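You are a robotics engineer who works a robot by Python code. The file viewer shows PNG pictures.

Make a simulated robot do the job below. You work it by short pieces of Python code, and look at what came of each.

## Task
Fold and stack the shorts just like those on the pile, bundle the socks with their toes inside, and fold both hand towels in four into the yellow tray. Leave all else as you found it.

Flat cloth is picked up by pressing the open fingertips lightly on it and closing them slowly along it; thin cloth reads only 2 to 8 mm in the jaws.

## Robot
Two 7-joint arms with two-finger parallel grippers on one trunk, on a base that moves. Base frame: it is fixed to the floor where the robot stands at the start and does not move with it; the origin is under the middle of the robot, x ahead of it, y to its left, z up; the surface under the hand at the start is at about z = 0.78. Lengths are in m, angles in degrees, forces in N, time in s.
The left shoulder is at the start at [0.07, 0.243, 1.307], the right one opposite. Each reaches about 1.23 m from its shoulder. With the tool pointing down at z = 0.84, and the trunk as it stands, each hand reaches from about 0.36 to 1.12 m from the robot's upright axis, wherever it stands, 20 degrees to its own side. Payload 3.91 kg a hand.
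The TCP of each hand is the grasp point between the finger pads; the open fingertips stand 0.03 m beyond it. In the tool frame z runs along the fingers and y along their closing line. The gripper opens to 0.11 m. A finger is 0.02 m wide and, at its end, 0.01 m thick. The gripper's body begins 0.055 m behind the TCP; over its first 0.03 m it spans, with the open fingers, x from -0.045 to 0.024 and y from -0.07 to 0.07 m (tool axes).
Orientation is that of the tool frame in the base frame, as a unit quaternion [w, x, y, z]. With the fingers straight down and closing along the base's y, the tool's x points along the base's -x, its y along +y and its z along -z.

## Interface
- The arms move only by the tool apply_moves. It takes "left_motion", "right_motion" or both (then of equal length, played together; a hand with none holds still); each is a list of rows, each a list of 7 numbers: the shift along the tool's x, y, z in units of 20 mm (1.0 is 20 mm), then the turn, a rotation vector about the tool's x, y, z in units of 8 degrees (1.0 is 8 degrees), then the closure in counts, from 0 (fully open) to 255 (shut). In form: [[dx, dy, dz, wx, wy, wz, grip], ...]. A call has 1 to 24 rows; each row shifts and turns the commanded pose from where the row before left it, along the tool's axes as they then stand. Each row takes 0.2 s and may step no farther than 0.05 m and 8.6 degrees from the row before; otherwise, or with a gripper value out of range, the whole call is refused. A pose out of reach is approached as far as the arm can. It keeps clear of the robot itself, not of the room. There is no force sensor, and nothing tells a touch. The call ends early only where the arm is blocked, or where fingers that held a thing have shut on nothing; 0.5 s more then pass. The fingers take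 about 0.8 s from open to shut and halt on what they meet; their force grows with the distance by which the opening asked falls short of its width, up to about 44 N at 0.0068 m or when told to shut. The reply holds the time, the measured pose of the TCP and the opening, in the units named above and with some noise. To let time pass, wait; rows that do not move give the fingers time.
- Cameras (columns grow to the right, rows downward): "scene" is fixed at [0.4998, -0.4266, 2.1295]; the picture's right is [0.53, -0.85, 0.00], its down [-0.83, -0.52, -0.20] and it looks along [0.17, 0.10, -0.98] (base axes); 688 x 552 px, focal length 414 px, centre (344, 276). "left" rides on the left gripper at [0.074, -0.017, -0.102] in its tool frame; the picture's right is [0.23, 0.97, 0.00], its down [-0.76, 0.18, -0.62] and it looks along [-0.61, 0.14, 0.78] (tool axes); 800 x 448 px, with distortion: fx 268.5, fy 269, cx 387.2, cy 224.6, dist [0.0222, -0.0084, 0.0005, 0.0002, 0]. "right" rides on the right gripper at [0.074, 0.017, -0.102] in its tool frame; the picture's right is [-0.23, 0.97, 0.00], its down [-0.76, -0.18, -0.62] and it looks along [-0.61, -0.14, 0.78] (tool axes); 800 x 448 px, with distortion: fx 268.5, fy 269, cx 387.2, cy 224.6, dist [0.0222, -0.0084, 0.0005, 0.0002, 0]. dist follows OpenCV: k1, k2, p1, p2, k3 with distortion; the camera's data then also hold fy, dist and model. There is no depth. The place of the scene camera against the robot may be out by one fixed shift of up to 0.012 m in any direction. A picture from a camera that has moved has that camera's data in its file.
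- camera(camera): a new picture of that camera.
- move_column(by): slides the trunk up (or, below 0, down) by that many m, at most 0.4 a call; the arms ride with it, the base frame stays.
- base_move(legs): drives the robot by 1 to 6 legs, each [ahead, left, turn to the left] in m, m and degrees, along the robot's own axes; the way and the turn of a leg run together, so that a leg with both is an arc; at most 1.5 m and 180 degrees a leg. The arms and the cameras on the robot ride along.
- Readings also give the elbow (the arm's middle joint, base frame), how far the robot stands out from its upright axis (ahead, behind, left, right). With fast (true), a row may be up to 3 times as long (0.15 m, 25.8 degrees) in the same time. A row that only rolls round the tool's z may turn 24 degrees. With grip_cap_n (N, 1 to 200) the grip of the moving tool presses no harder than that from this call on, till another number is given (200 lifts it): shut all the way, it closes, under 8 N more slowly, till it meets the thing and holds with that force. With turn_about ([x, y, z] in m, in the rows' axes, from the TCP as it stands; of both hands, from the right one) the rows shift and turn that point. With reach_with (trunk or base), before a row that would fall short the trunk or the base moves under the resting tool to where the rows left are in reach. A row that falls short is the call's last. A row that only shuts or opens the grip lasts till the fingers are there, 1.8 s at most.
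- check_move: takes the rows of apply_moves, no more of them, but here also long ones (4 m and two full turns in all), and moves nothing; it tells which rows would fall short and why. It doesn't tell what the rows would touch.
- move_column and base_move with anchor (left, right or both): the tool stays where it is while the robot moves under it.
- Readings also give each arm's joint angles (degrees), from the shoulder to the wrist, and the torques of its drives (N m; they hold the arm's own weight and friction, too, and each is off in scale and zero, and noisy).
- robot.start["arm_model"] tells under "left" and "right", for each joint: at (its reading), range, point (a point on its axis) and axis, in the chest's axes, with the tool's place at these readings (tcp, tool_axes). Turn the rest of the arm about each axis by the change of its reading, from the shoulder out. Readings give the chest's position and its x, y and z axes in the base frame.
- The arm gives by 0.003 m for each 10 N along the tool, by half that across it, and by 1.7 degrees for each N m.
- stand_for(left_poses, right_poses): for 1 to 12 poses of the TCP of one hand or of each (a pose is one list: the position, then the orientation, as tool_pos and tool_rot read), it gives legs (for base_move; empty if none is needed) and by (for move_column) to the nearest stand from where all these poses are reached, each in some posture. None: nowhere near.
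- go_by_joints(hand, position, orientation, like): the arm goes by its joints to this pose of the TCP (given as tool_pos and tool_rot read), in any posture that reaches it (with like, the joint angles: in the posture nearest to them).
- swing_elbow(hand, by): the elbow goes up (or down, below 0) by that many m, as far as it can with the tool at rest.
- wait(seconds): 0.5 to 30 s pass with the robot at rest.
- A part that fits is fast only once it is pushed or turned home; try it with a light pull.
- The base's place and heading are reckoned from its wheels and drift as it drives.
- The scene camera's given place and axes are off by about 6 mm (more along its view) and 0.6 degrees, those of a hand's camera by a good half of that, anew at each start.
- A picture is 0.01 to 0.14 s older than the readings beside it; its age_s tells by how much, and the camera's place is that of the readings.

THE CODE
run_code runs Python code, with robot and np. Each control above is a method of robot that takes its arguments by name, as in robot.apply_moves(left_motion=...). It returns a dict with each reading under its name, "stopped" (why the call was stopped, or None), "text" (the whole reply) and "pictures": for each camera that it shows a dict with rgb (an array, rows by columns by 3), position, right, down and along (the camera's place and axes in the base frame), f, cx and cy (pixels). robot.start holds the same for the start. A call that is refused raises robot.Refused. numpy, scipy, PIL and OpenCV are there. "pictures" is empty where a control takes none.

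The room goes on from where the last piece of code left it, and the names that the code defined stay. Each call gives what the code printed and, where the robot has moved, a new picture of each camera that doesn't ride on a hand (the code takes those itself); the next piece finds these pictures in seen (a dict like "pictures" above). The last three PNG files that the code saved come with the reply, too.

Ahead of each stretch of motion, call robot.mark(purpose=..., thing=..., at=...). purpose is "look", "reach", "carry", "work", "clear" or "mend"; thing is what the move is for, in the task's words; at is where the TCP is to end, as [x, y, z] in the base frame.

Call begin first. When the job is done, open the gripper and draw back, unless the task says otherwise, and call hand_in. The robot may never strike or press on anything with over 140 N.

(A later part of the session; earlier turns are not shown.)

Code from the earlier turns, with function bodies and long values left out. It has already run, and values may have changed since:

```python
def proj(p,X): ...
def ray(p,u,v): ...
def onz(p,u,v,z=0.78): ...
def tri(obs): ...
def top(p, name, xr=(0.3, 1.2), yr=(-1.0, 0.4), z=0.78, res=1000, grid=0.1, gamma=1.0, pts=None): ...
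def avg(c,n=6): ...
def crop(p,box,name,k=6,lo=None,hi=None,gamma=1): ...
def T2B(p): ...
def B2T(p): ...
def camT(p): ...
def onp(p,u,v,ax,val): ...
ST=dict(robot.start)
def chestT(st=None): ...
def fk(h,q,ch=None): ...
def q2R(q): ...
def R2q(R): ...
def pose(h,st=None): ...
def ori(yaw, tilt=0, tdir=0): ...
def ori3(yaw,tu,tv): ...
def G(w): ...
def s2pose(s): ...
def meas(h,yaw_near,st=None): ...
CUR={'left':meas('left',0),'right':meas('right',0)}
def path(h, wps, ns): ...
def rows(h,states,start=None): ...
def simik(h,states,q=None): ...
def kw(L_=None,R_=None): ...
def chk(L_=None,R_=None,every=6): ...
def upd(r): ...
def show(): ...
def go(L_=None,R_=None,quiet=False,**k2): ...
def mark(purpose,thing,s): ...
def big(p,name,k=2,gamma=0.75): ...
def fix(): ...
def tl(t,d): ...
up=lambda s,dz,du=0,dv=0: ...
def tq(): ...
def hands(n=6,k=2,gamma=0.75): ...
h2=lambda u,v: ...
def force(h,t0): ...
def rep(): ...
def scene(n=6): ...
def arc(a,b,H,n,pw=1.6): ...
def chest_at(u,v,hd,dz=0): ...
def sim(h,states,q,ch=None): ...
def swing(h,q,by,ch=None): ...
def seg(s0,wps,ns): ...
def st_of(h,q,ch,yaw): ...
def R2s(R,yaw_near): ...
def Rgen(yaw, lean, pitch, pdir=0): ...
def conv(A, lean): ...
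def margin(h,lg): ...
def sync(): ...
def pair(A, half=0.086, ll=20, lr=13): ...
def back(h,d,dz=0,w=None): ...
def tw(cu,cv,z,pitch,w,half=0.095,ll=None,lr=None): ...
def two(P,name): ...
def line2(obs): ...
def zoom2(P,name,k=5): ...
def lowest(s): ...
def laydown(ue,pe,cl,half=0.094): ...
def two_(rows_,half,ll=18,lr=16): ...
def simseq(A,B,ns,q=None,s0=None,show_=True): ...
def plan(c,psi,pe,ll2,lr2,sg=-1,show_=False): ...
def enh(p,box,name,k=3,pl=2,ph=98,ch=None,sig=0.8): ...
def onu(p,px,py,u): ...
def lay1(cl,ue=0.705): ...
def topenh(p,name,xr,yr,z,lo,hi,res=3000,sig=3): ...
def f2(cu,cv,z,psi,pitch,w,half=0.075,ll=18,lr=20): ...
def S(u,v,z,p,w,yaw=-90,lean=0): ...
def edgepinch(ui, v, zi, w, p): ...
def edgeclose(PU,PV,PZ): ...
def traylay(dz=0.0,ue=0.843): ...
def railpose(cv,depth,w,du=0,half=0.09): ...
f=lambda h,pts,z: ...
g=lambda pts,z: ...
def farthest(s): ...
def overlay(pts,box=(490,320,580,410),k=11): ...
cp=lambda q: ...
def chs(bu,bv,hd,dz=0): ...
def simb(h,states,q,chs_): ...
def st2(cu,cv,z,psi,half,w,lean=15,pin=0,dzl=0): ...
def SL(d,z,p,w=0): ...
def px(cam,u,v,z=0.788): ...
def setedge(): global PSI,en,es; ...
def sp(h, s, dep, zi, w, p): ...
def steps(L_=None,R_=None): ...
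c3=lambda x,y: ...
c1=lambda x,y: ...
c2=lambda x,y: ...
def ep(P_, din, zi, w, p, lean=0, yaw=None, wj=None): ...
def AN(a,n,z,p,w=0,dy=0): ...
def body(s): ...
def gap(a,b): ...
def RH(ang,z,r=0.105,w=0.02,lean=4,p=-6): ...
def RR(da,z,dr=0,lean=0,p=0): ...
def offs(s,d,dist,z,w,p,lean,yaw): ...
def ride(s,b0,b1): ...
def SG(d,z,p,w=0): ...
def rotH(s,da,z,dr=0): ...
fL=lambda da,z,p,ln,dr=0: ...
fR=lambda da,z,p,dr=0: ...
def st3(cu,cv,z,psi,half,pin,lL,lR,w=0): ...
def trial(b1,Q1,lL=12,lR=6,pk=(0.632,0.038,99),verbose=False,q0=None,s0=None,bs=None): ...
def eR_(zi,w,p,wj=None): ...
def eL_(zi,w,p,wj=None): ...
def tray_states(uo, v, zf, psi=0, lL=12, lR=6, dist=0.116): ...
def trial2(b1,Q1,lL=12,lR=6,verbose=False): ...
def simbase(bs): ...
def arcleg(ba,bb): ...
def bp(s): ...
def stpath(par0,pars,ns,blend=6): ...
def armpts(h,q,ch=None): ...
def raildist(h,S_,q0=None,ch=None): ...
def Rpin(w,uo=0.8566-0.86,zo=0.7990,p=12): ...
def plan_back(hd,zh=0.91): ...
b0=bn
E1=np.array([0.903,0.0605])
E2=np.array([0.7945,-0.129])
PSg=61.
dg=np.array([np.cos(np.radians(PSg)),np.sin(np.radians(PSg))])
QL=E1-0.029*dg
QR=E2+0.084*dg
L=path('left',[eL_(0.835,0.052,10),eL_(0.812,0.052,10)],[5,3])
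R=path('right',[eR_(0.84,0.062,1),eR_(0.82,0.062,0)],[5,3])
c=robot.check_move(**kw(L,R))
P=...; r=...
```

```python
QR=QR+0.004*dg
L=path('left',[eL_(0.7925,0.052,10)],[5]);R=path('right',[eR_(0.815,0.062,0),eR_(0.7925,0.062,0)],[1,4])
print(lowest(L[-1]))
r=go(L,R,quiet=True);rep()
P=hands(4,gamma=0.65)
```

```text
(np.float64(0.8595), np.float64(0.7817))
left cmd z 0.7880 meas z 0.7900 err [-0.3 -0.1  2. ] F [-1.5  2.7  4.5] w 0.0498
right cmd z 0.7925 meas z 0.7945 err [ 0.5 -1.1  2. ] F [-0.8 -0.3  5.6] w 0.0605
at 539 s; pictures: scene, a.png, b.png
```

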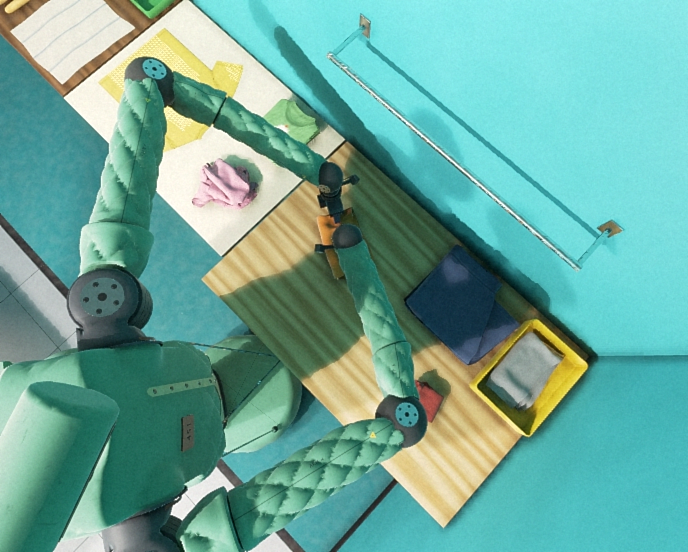

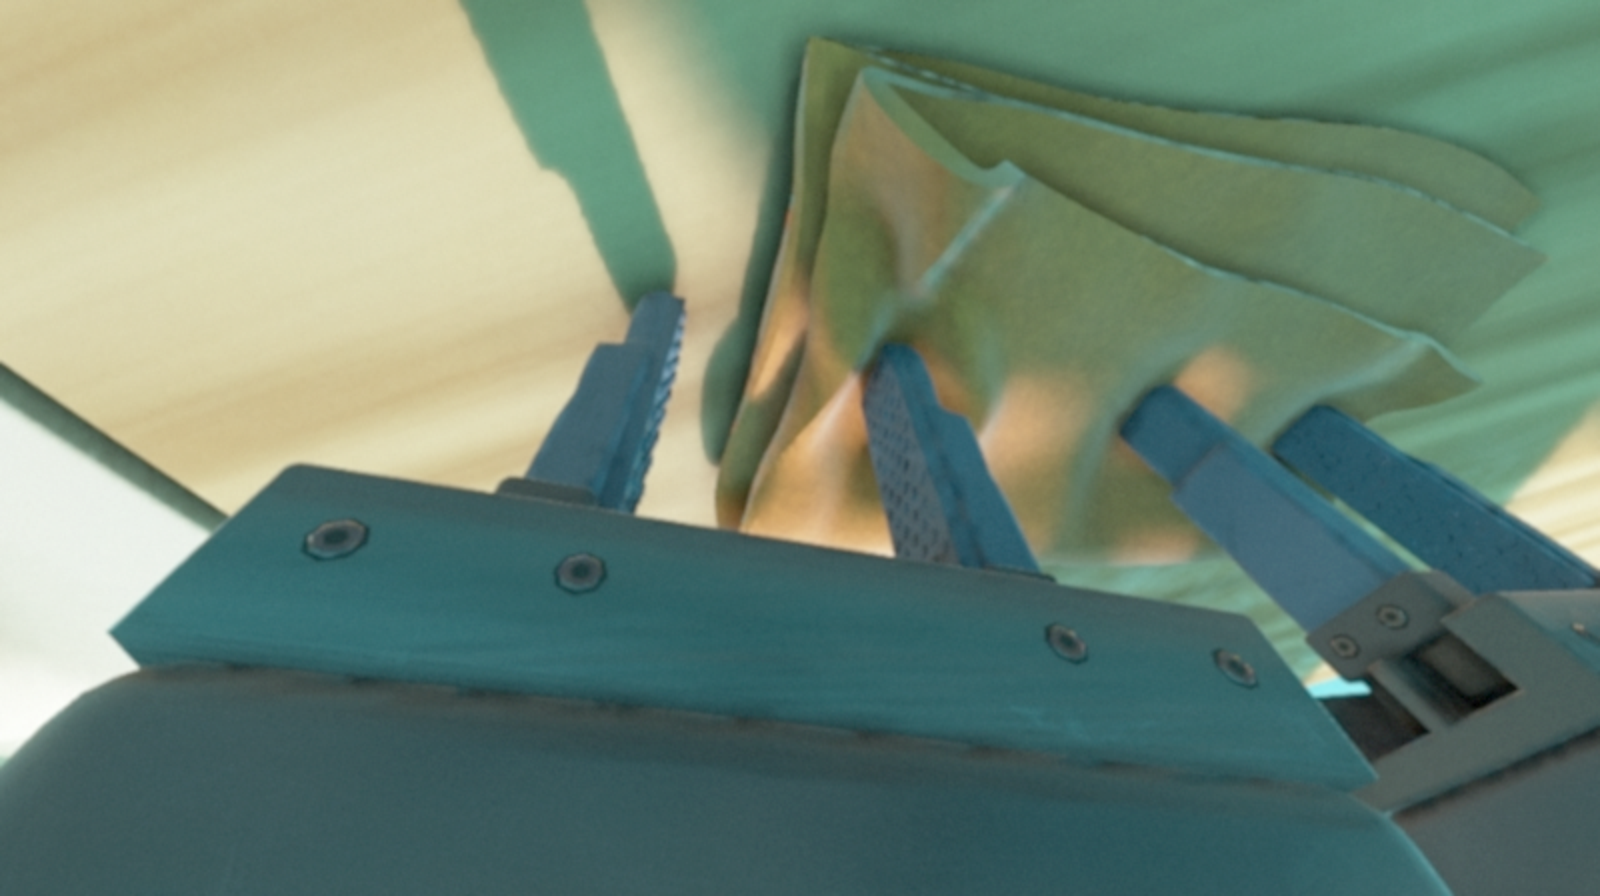

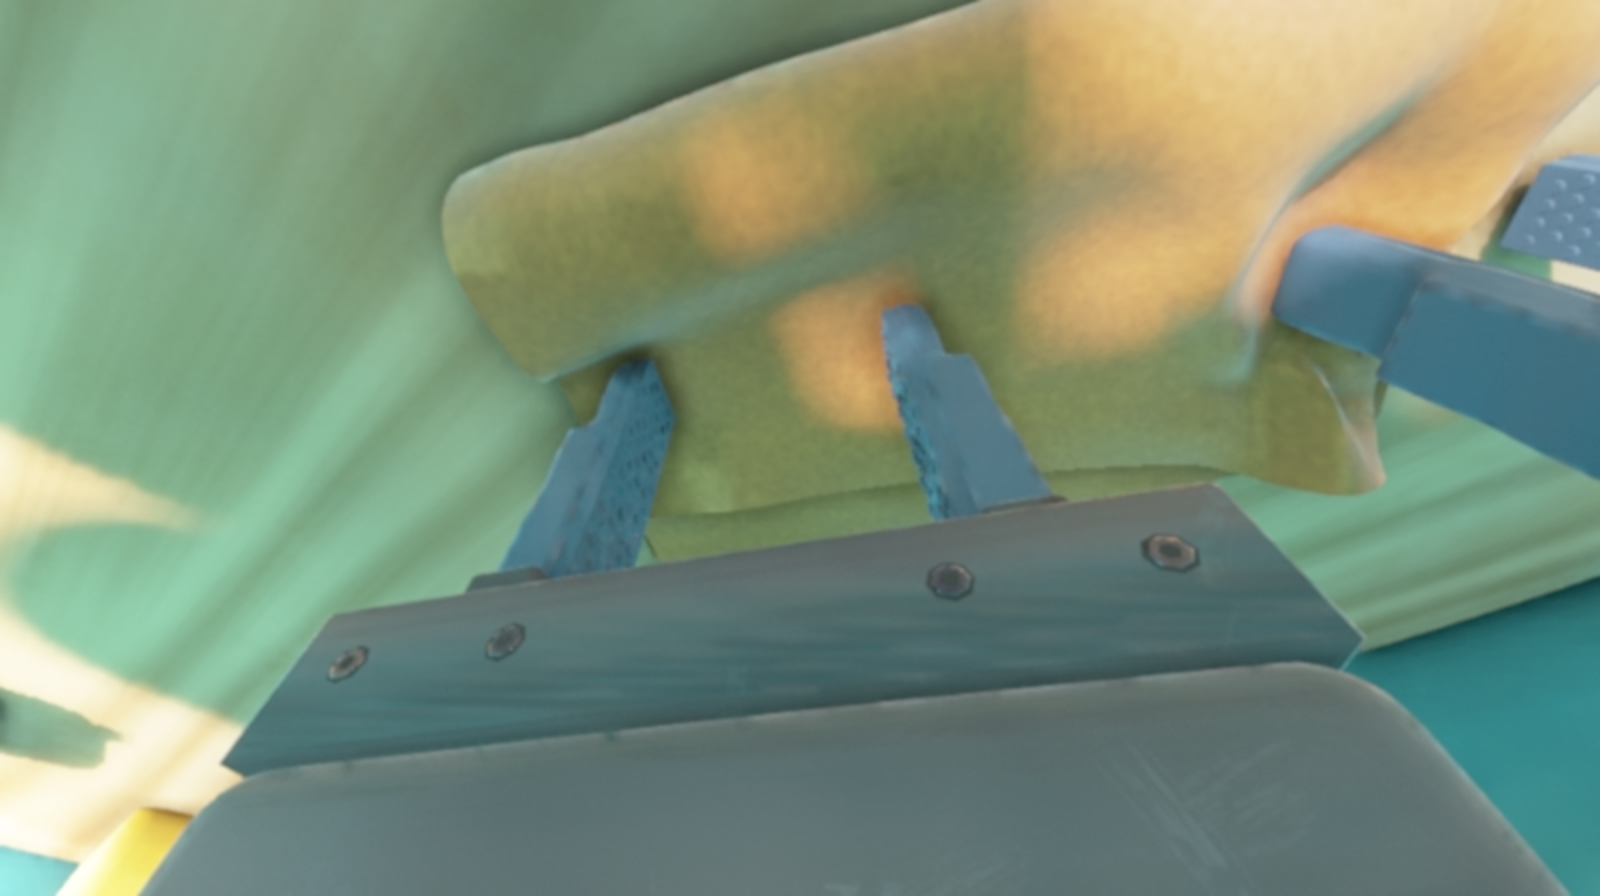

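```python
ws=[0.050,0.045,0.040,0.035,0.030,0.025,0.020,0.016,0.012,0.006,0.0,0.0]
ps_=[10,11.5,13,14.5,16.5,18.5,20.5,22,22,22,22,22]
L=np.array([eL_(0.7905,max(w+0.001,0.011),p_,wj=w) for w,p_ in zip(ws,ps_)]);print([lowest(s)[1] for s in L],min(gap(a,CUR['right']) for a in L))
mark('work','orange hand towel, pinch folded edge',L[-1])
r=go(L,None,quiet=True);rep()
P=hands(4,gamma=0.65)
```

```text
[np.float64(0.78), np.float64(0.7794), np.float64(0.7791), np.float64(0.7791), np.float64(0.779), np.float64(0.7792), np.float64(0.7798), np.float64(0.7806), np.float64(0.7821), np.float64(0.7836), np.float64(0.7847), np.float64(0.7847)] 0.03383140680363013
left cmd z 0.7884 meas z 0.7927 err [0.3 0.2 4.3] F [3.4 0.3 6.1] w 0.0087
right cmd z 0.7925 meas z 0.7944 err [ 0.5 -1.1  1.9] F [-1.1  0.   4.8] w 0.0605
at 541 s; pictures: scene, a.png, b.png
```

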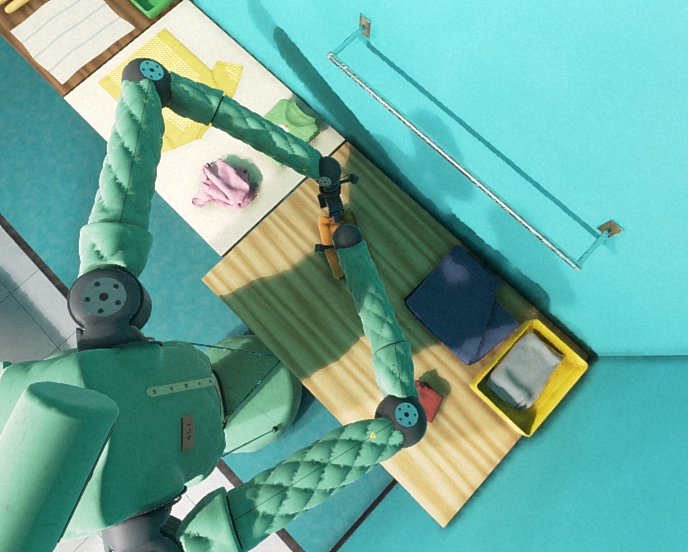

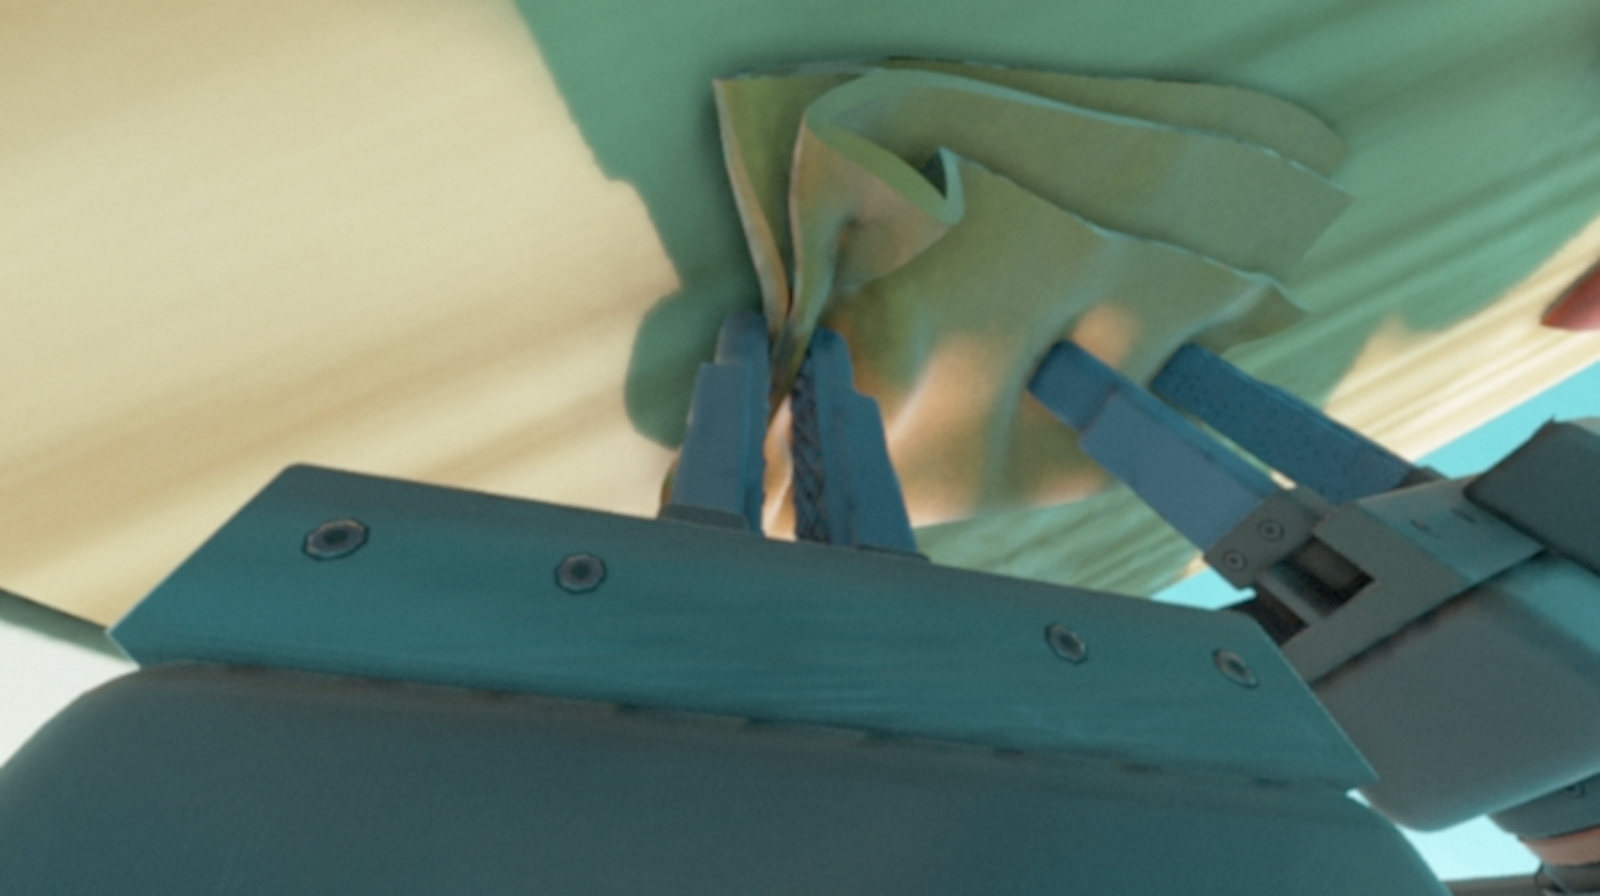

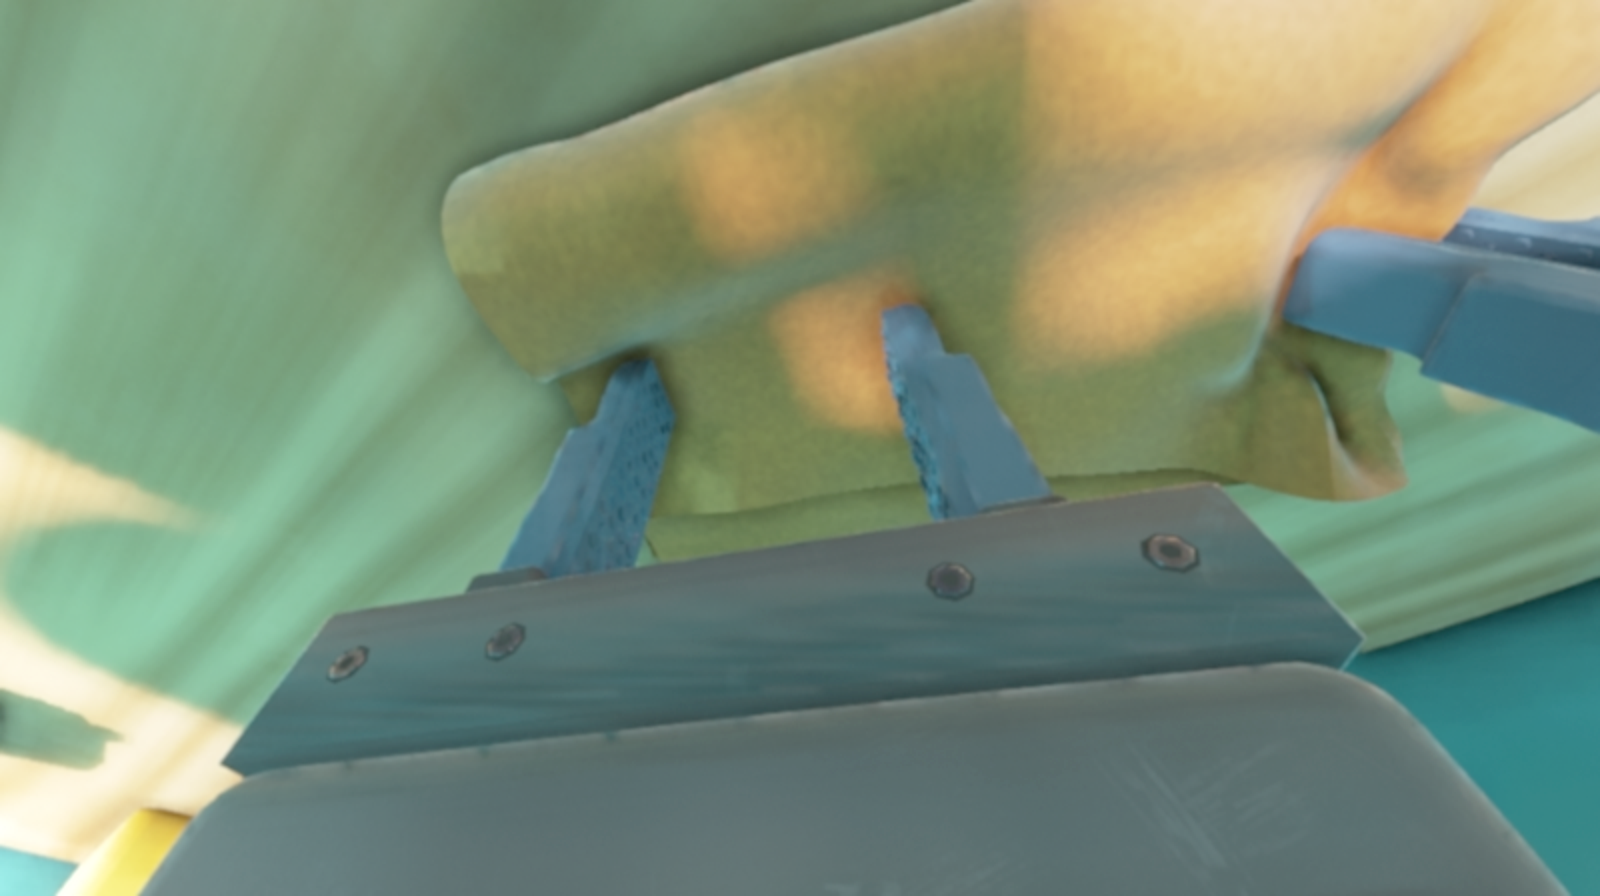

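```python
endL=eL_(0.802,0.011,32,wj=0);endL[:2]+=0.003*dg
ws=list(np.linspace(0.058,0.022,10))
R=np.array([eR_(0.7917,w,0) for w in ws]+[eR_(0.7915,0.019,0,wj=0.016),eR_(0.7915,0.017,0,wj=0.010),eR_(0.7915,0.017,0,wj=0.0),eR_(0.7915,0.017,0,wj=0.0)])
L=np.vstack([path('left',[endL],[5])]+[endL]*(len(R)-5))
print([round(gap(a,b),3) for a,b in zip(L,R)],lowest(endL));steps(L,R)
c=robot.check_move(**kw(L,R));print(c['text'][:300])
if 'every row' in c['text'] and min(gap(a,b) for a,b in zip(L,R))>0.02:
    mark('work','orange hand towel, pinch free end',R[-1])
    r=go(L,R,quiet=True);rep()
    P=hands(4,gamma=0.65)
```

```text
[np.float64(0.037), np.float64(0.04), np.float64(0.041), np.float64(0.044), np.float64(0.046), np.float64(0.044), np.float64(0.042), np.float64(0.04), np.float64(0.038), np.float64(0.036), np.float64(0.034), np.float64(0.033), np.float64(0.033), np.float64(0.033)] (np.float64(0.8341), np.float64(0.7938))
left_motion 14 max step 0.002 m 2.0 deg
right_motion 14 max step 0.002 m 0.0 deg
every row is in reach
left cmd z 0.7991 meas z 0.8003 err [-0.6 -0.3  1.2] F [ 2.4 -5.9 -3.7] w 0.0084
right cmd z 0.7915 meas z 0.7959 err [ 1.2 -2.8  4.4] F [-2.2 -5.1 13.8] w 0.0154
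at 544 s; pictures: scene, a.png, b.png
```

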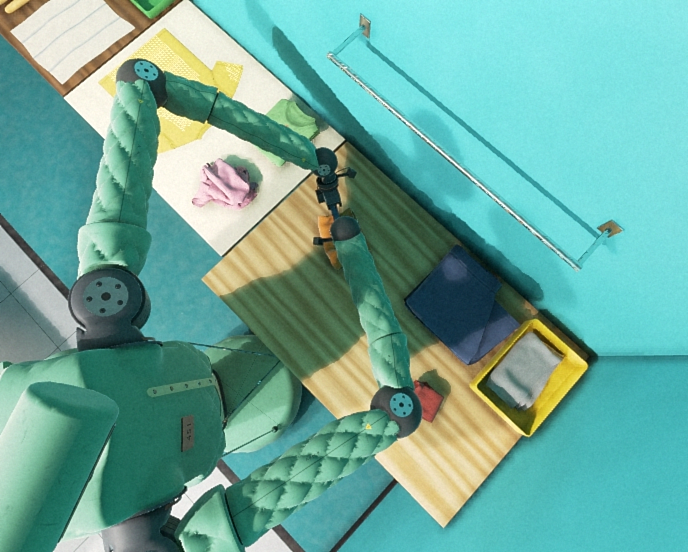

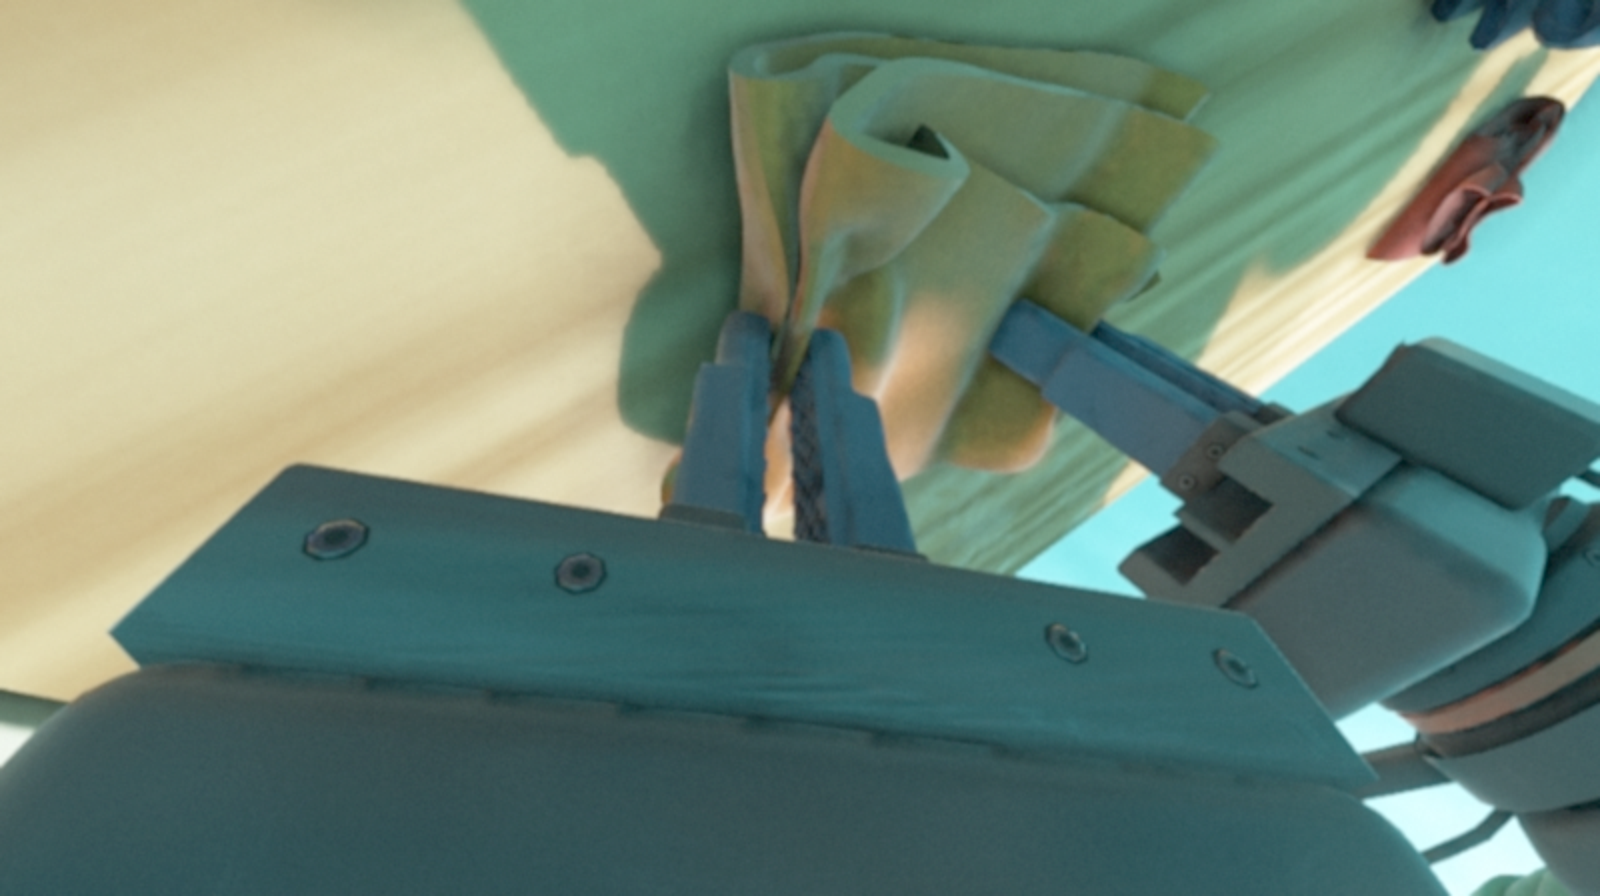

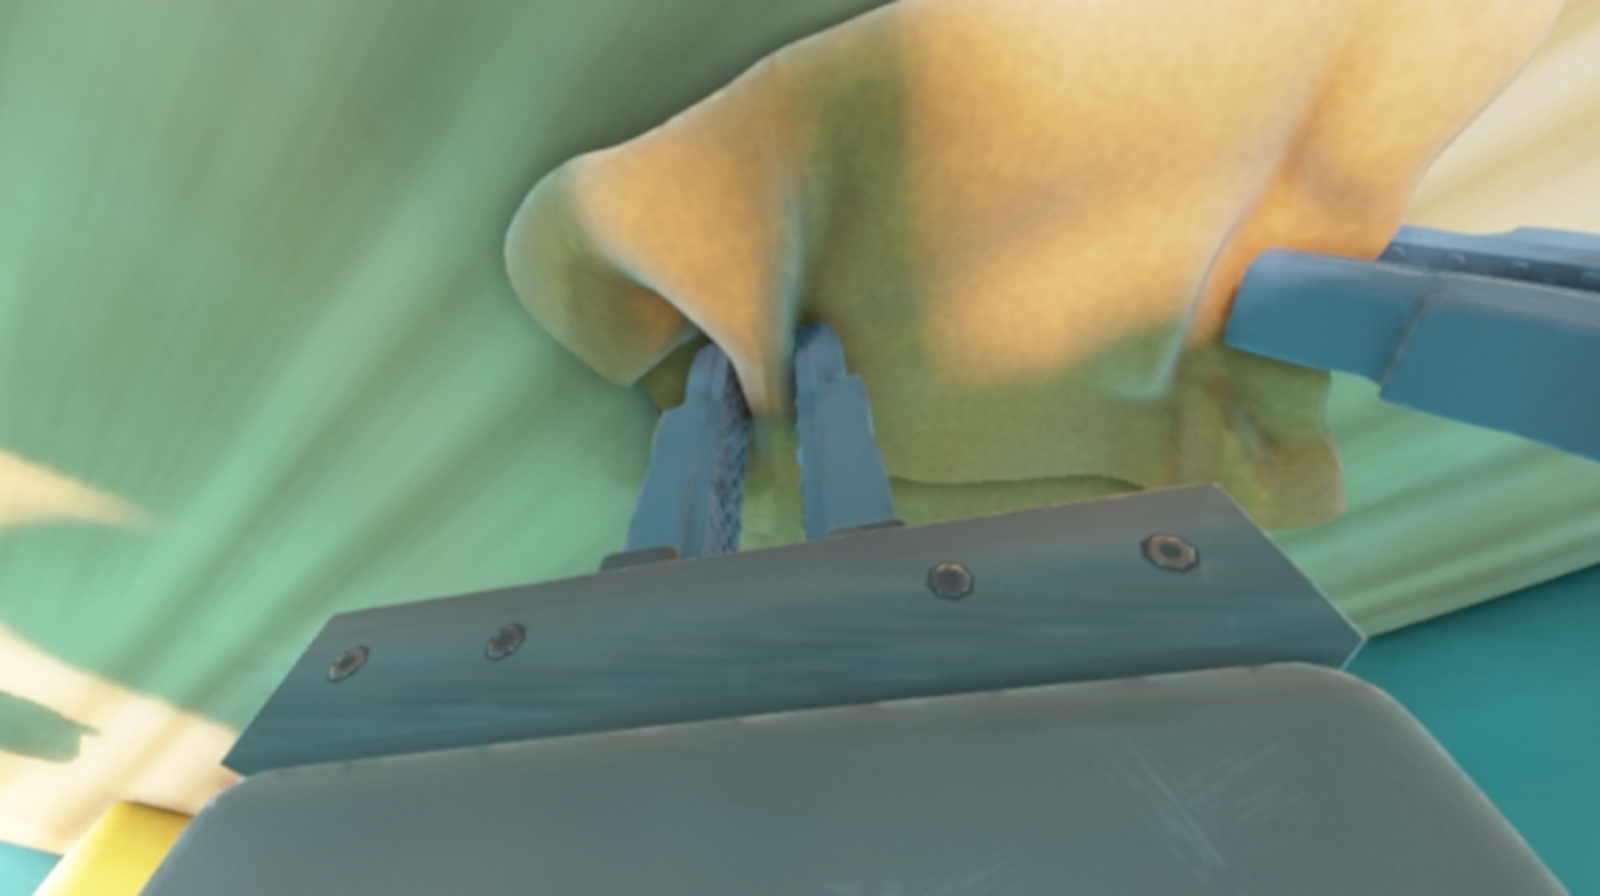

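```python
print(CUR,np.linalg.norm(CUR['left'][:2]-CUR['right'][:2]))
cu,cv=(CUR['left'][:2]+CUR['right'][:2])/2;psi=float(np.degrees(np.arctan2(*(CUR['left'][:2]-CUR['right'][:2])[::-1])));print(cu,cv,psi)
a1=[CUR['left'].copy(),S(*CUR['right'][:2],0.812,7,0,yaw=PSg-90)];a1[0][2]=0.816
par=[cu,cv,0.865,60,0.0575,21,3,1];a2=st3(*par)
L=path('left',[a1[0],a2[0]],[3,4]);R=path('right',[a1[1],a2[1]],[3,4]);steps(L,R)
print([round(gap(l,r_),3) for l,r_ in zip(L,R)])
mark('carry','orange hand towel',a2[0])
r=go(L,R)
P=hands(4,gamma=0.65)
```

```text
{'left': array([  0.8927,   0.0418,   0.7991, 151.    , -15.5139, -27.9878,   0.    ]), 'right': array([  0.833 ,  -0.0595,   0.7915, -29.    ,   0.    ,   0.    ,   0.    ])} 0.11754546828537513
0.862849297499072 -0.008814193995894913 59.525436329318566
left_motion 7 max step 0.016 m 4.3 deg
right_motion 7 max step 0.016 m 4.0 deg
[np.float64(0.038), np.float64(0.042), np.float64(0.046), np.float64(0.05), np.float64(0.049), np.float64(0.047), np.float64(0.045)]
left tip [  0.8903   0.0401   0.8665 149.5721  -7.895  -20.1006   0.0084] err mm [-1.3 -0.9  1.5] elbow [0.67 0.51 1.27] q [  76.   83. -101.  114.  -83.   54.   24.]
right tip [  0.8328  -0.0596   0.8664 -29.6074  11.4     17.3686   0.0143] err mm [-1.3 -1.   1.4] elbow [ 0.54 -0.55  1.16] q [  76.    1. -100.   94. -109.   60.  -85.]
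at 547 s; pictures: scene, a.png, b.png
```

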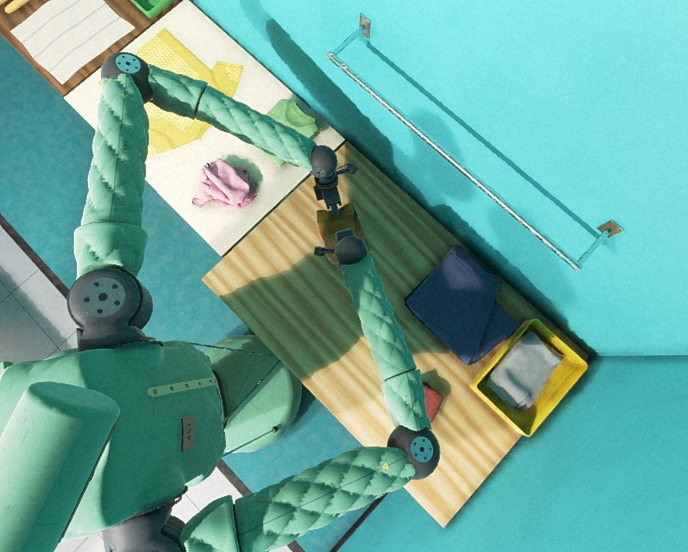

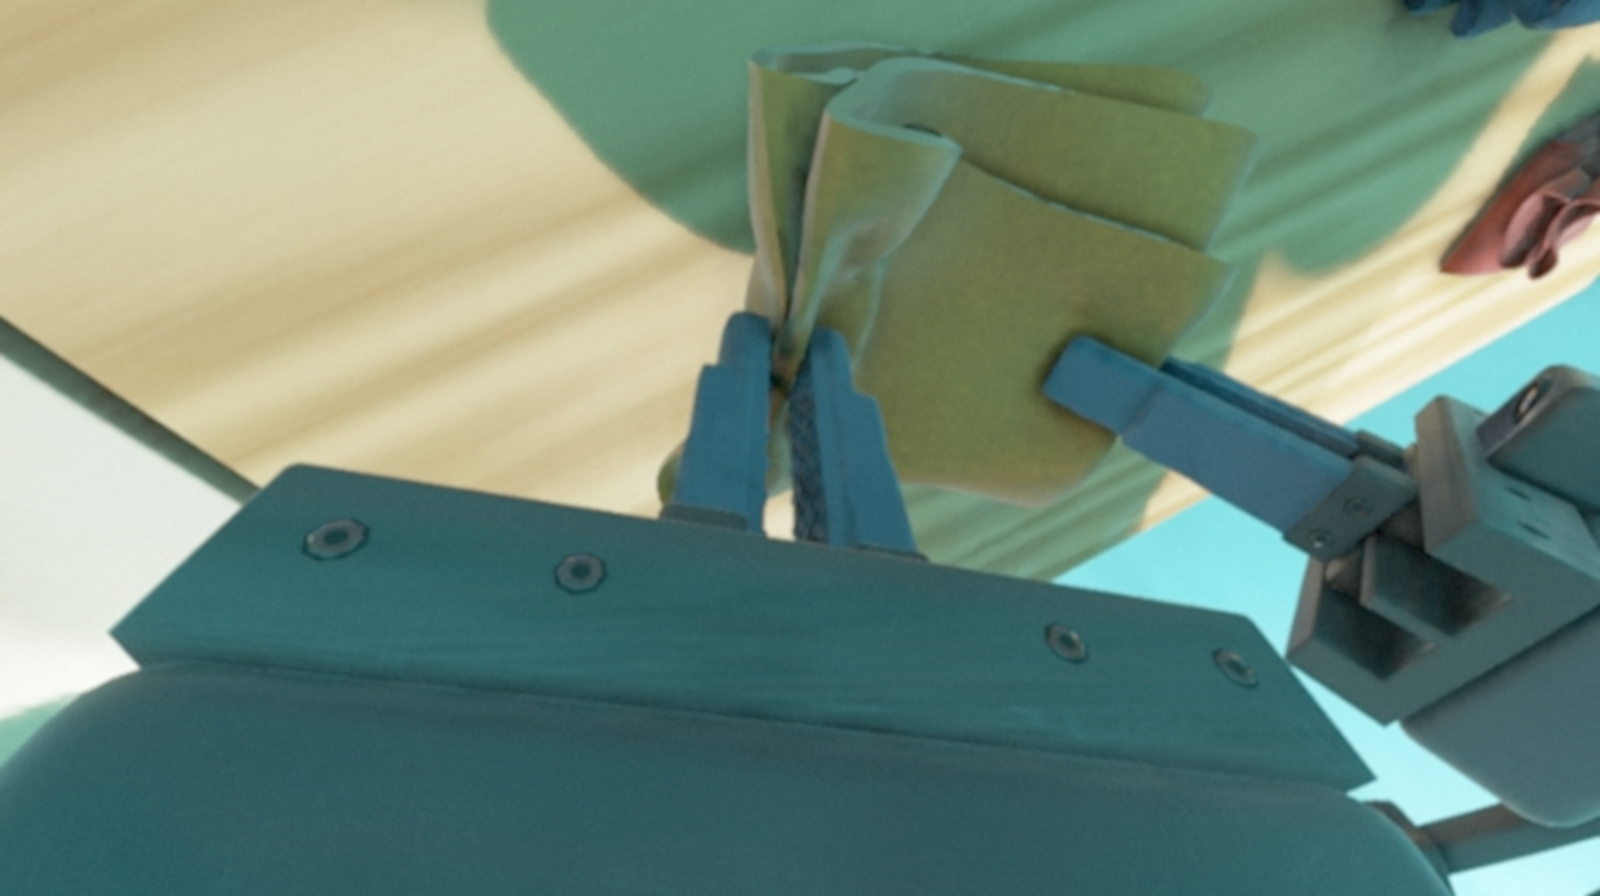

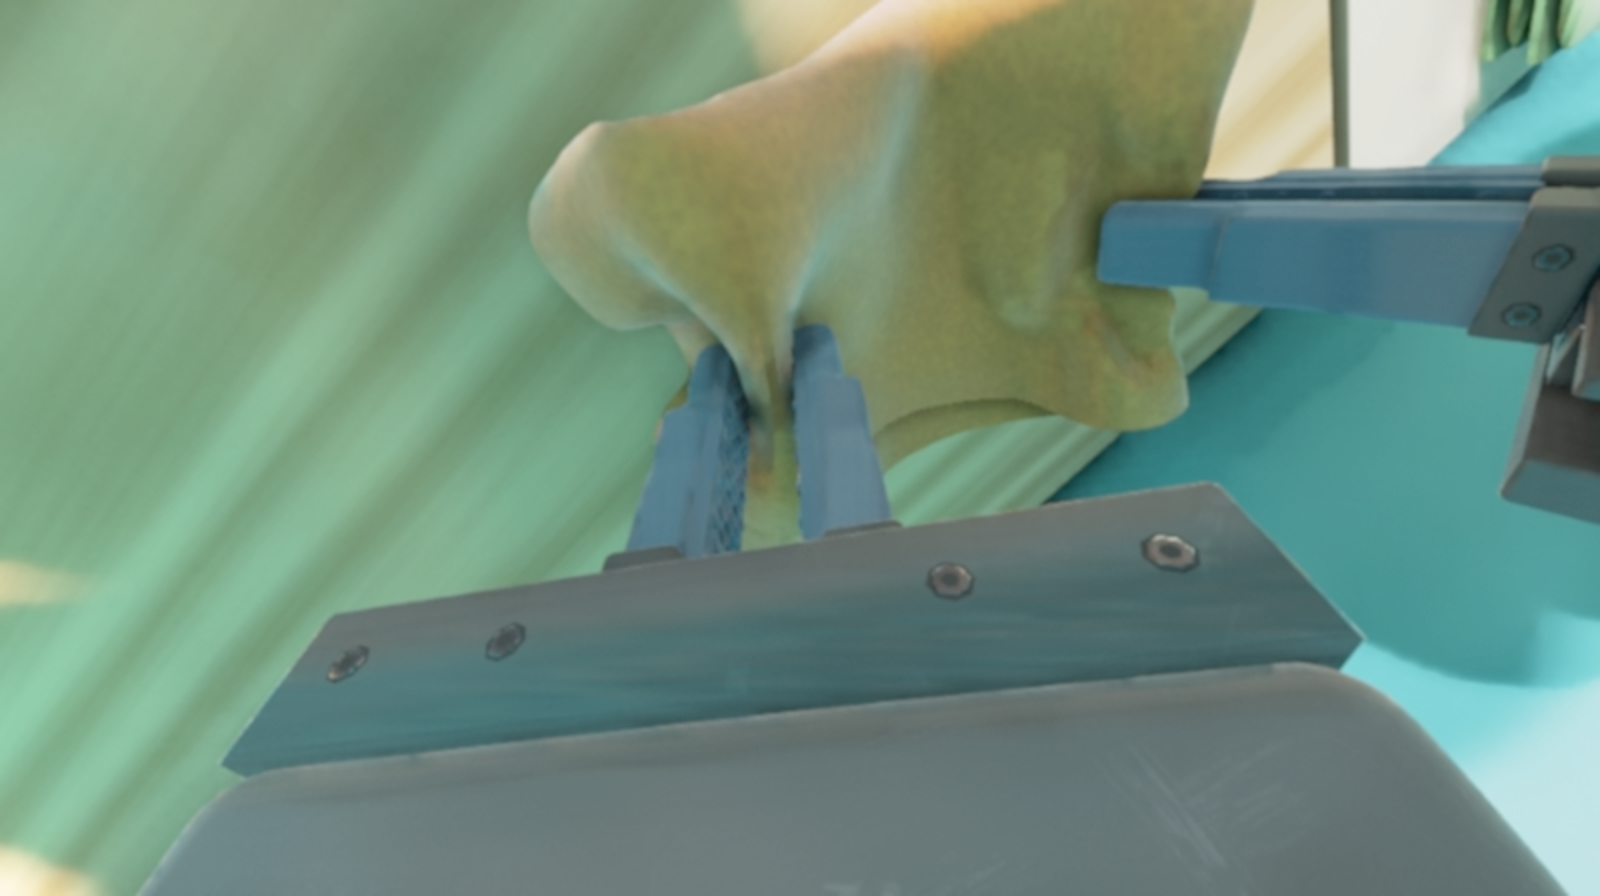

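```python
par1=[cu-0.005,cv-0.01,0.955,58,0.057,20,7,3]
L,R=stpath(par,[par1],[5]);steps(L,R)
mark('carry','orange hand towel',L[-1])
r=go(L,R,quiet=True)
bt=b0.copy();bt[2]=-54.3
mark('carry','orange hand towel',ride(CUR['left'],b0,bt))
r=robot.base_move(legs=[[0,0,-23.5]]);upd(r);print(r['stopped'],r['robot x, y, heading'])
xy=r['robot x, y, heading'];bn=np.array([*B2T([xy[0],xy[1],0])[:2],xy[2]+12.29,0]);print(bn)
for h in CUR: CUR[h]=ride(CUR[h],b0,bn)
b0=bn
show();print(chestT())
P=hands(6,gamma=0.65)
ps2=scene(8)
```

```text
left_motion 5 max step 0.018 m 0.9 deg
right_motion 5 max step 0.018 m 0.6 deg
None [0.1168, -0.0953, -66.4]
[  0.1343  -0.0685 -54.11     0.    ]
left tip [  0.8634  -0.2786   0.9557 123.333  -12.6872 -16.7237   0.0084] err mm [0.8 0.1 0.7] elbow [0.85 0.27 1.29] q [ 80.  86. -95. 119. -84.  61.  26.]
right tip [  0.7696  -0.3429   0.9559 -54.7604  18.2341   8.7236   0.014 ] err mm [0.8 0.6 0.9] elbow [ 0.31 -0.69  1.22] q [  81.    2.  -96.   99. -107.   66.  -80.]
(array([ 0.1462, -0.0715,  1.3039]), array([[ 0.5842,  0.8116,  0.0095],
       [-0.8116,  0.5842, -0.0028],
       [-0.0078, -0.0061,  1.    ]]))
at 553 s; pictures: scene, a.png, b.png
```

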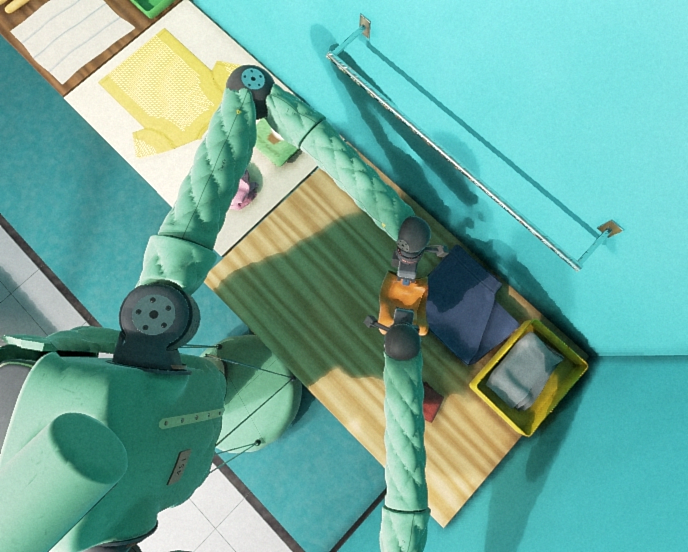

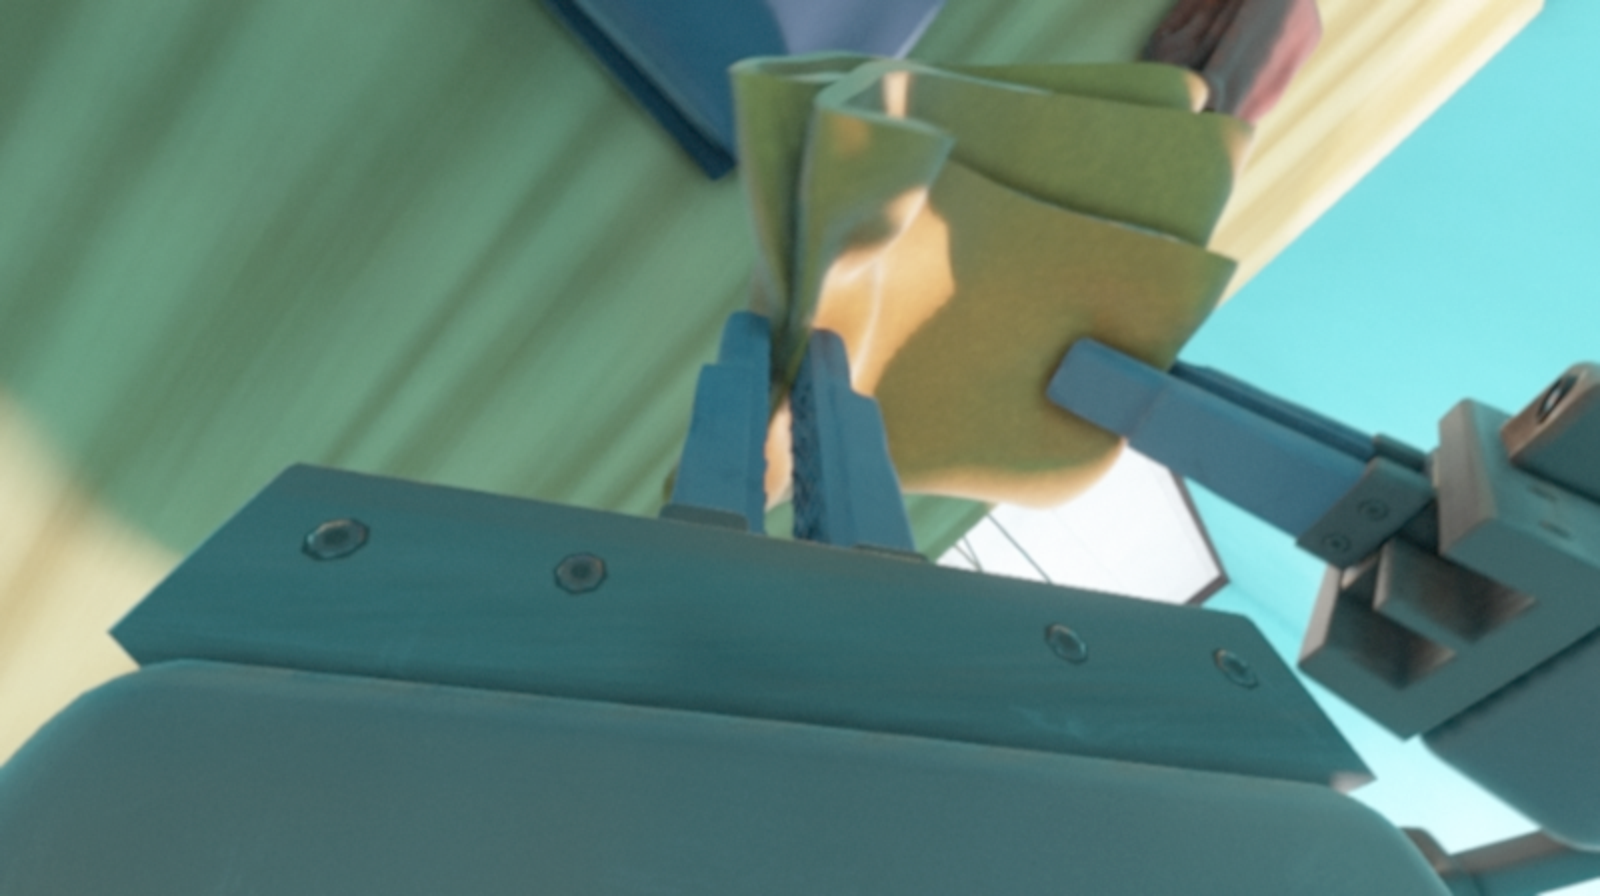

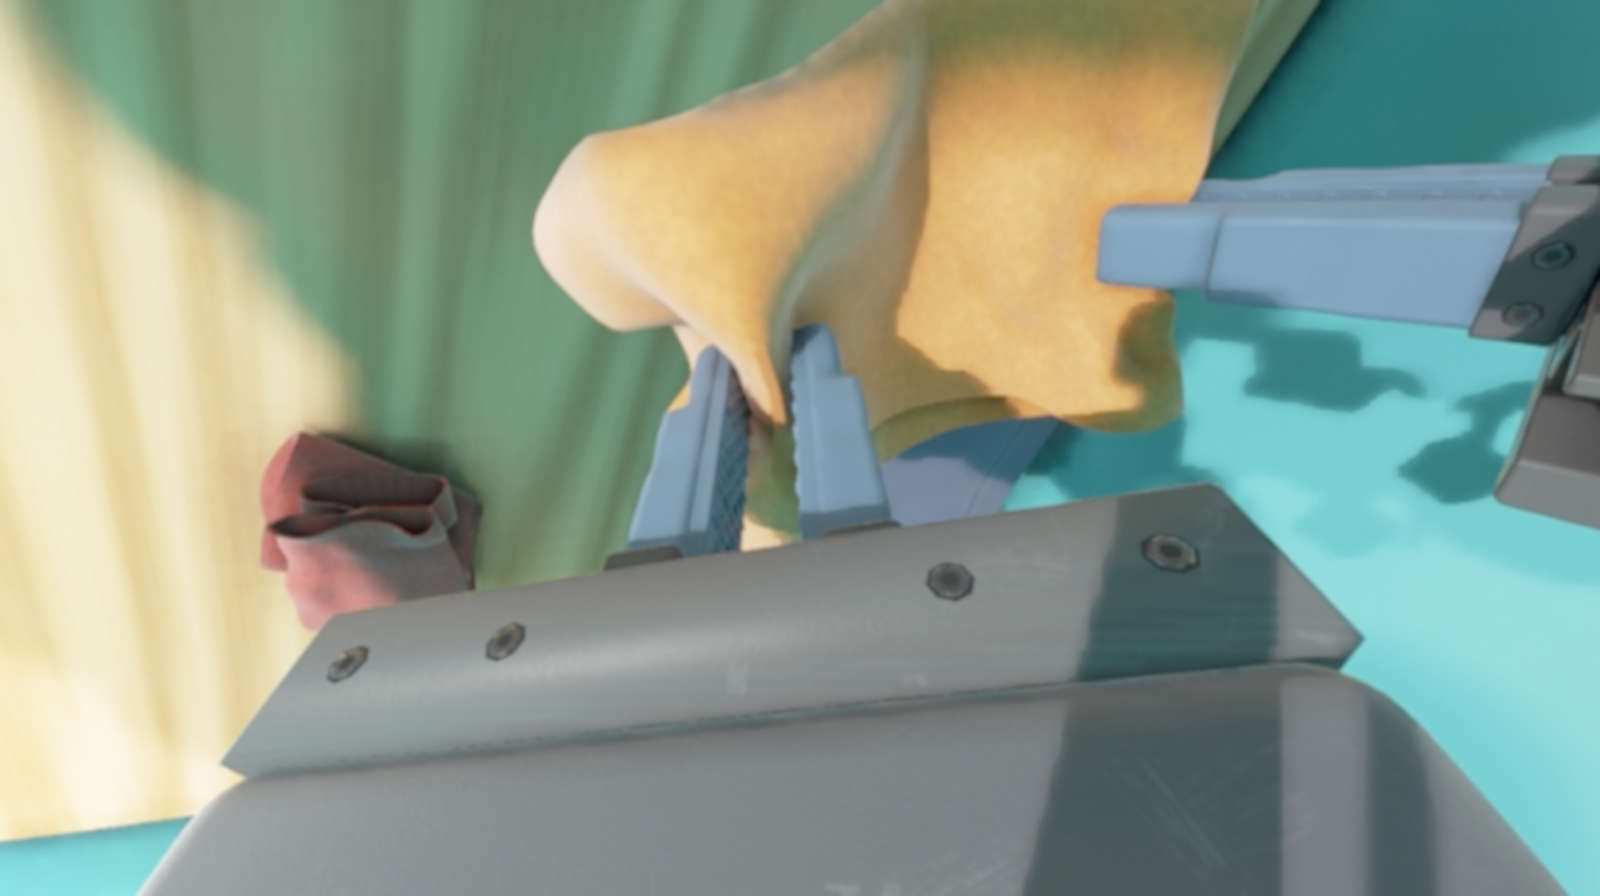

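```python
print(onz(P['right'],302/2,433/2,0.79).round(4),'was 0.6197 -0.4975')
top(ps2,'a.png',xr=(0.68,0.98),yr=(-0.48,-0.18),z=0.955,res=3000,grid=0.02,gamma=0.8,pts=[CUR['left'],CUR['right']]);
crop(P['left'],(480,10,660,160),'b.png',7,gamma=0.7);
for nm,q in [('L4 top',(1190,72)),('L4 low',(1207,100)),('L2 corner',(1252,125)),('L1 corner',(1237,262))]:
    print(nm,[onz(P['left'],q[0]/2,q[1]/2,z).round(3) for z in (0.975,0.96,0.945,0.93)])
```

```text
[ 0.6222 -0.4974  0.79  ] was 0.6197 -0.4975
L4 top [array([ 0.846, -0.394,  0.975]), array([ 0.831, -0.408,  0.96 ]), array([ 0.817, -0.422,  0.945]), array([ 0.803, -0.436,  0.93 ])]
L4 low [array([ 0.835, -0.397,  0.975]), array([ 0.82 , -0.411,  0.96 ]), array([ 0.804, -0.425,  0.945]), array([ 0.788, -0.439,  0.93 ])]
L2 corner [array([ 0.817, -0.407,  0.975]), array([ 0.799, -0.423,  0.96 ]), array([ 0.781, -0.438,  0.945]), array([ 0.763, -0.454,  0.93 ])]
L1 corner [array([ 0.776, -0.397,  0.975]), array([ 0.752, -0.411,  0.96 ]), array([ 0.728, -0.425,  0.945]), array([ 0.704, -0.439,  0.93 ])]
at 553 s; pictures: a.png, b.png
```

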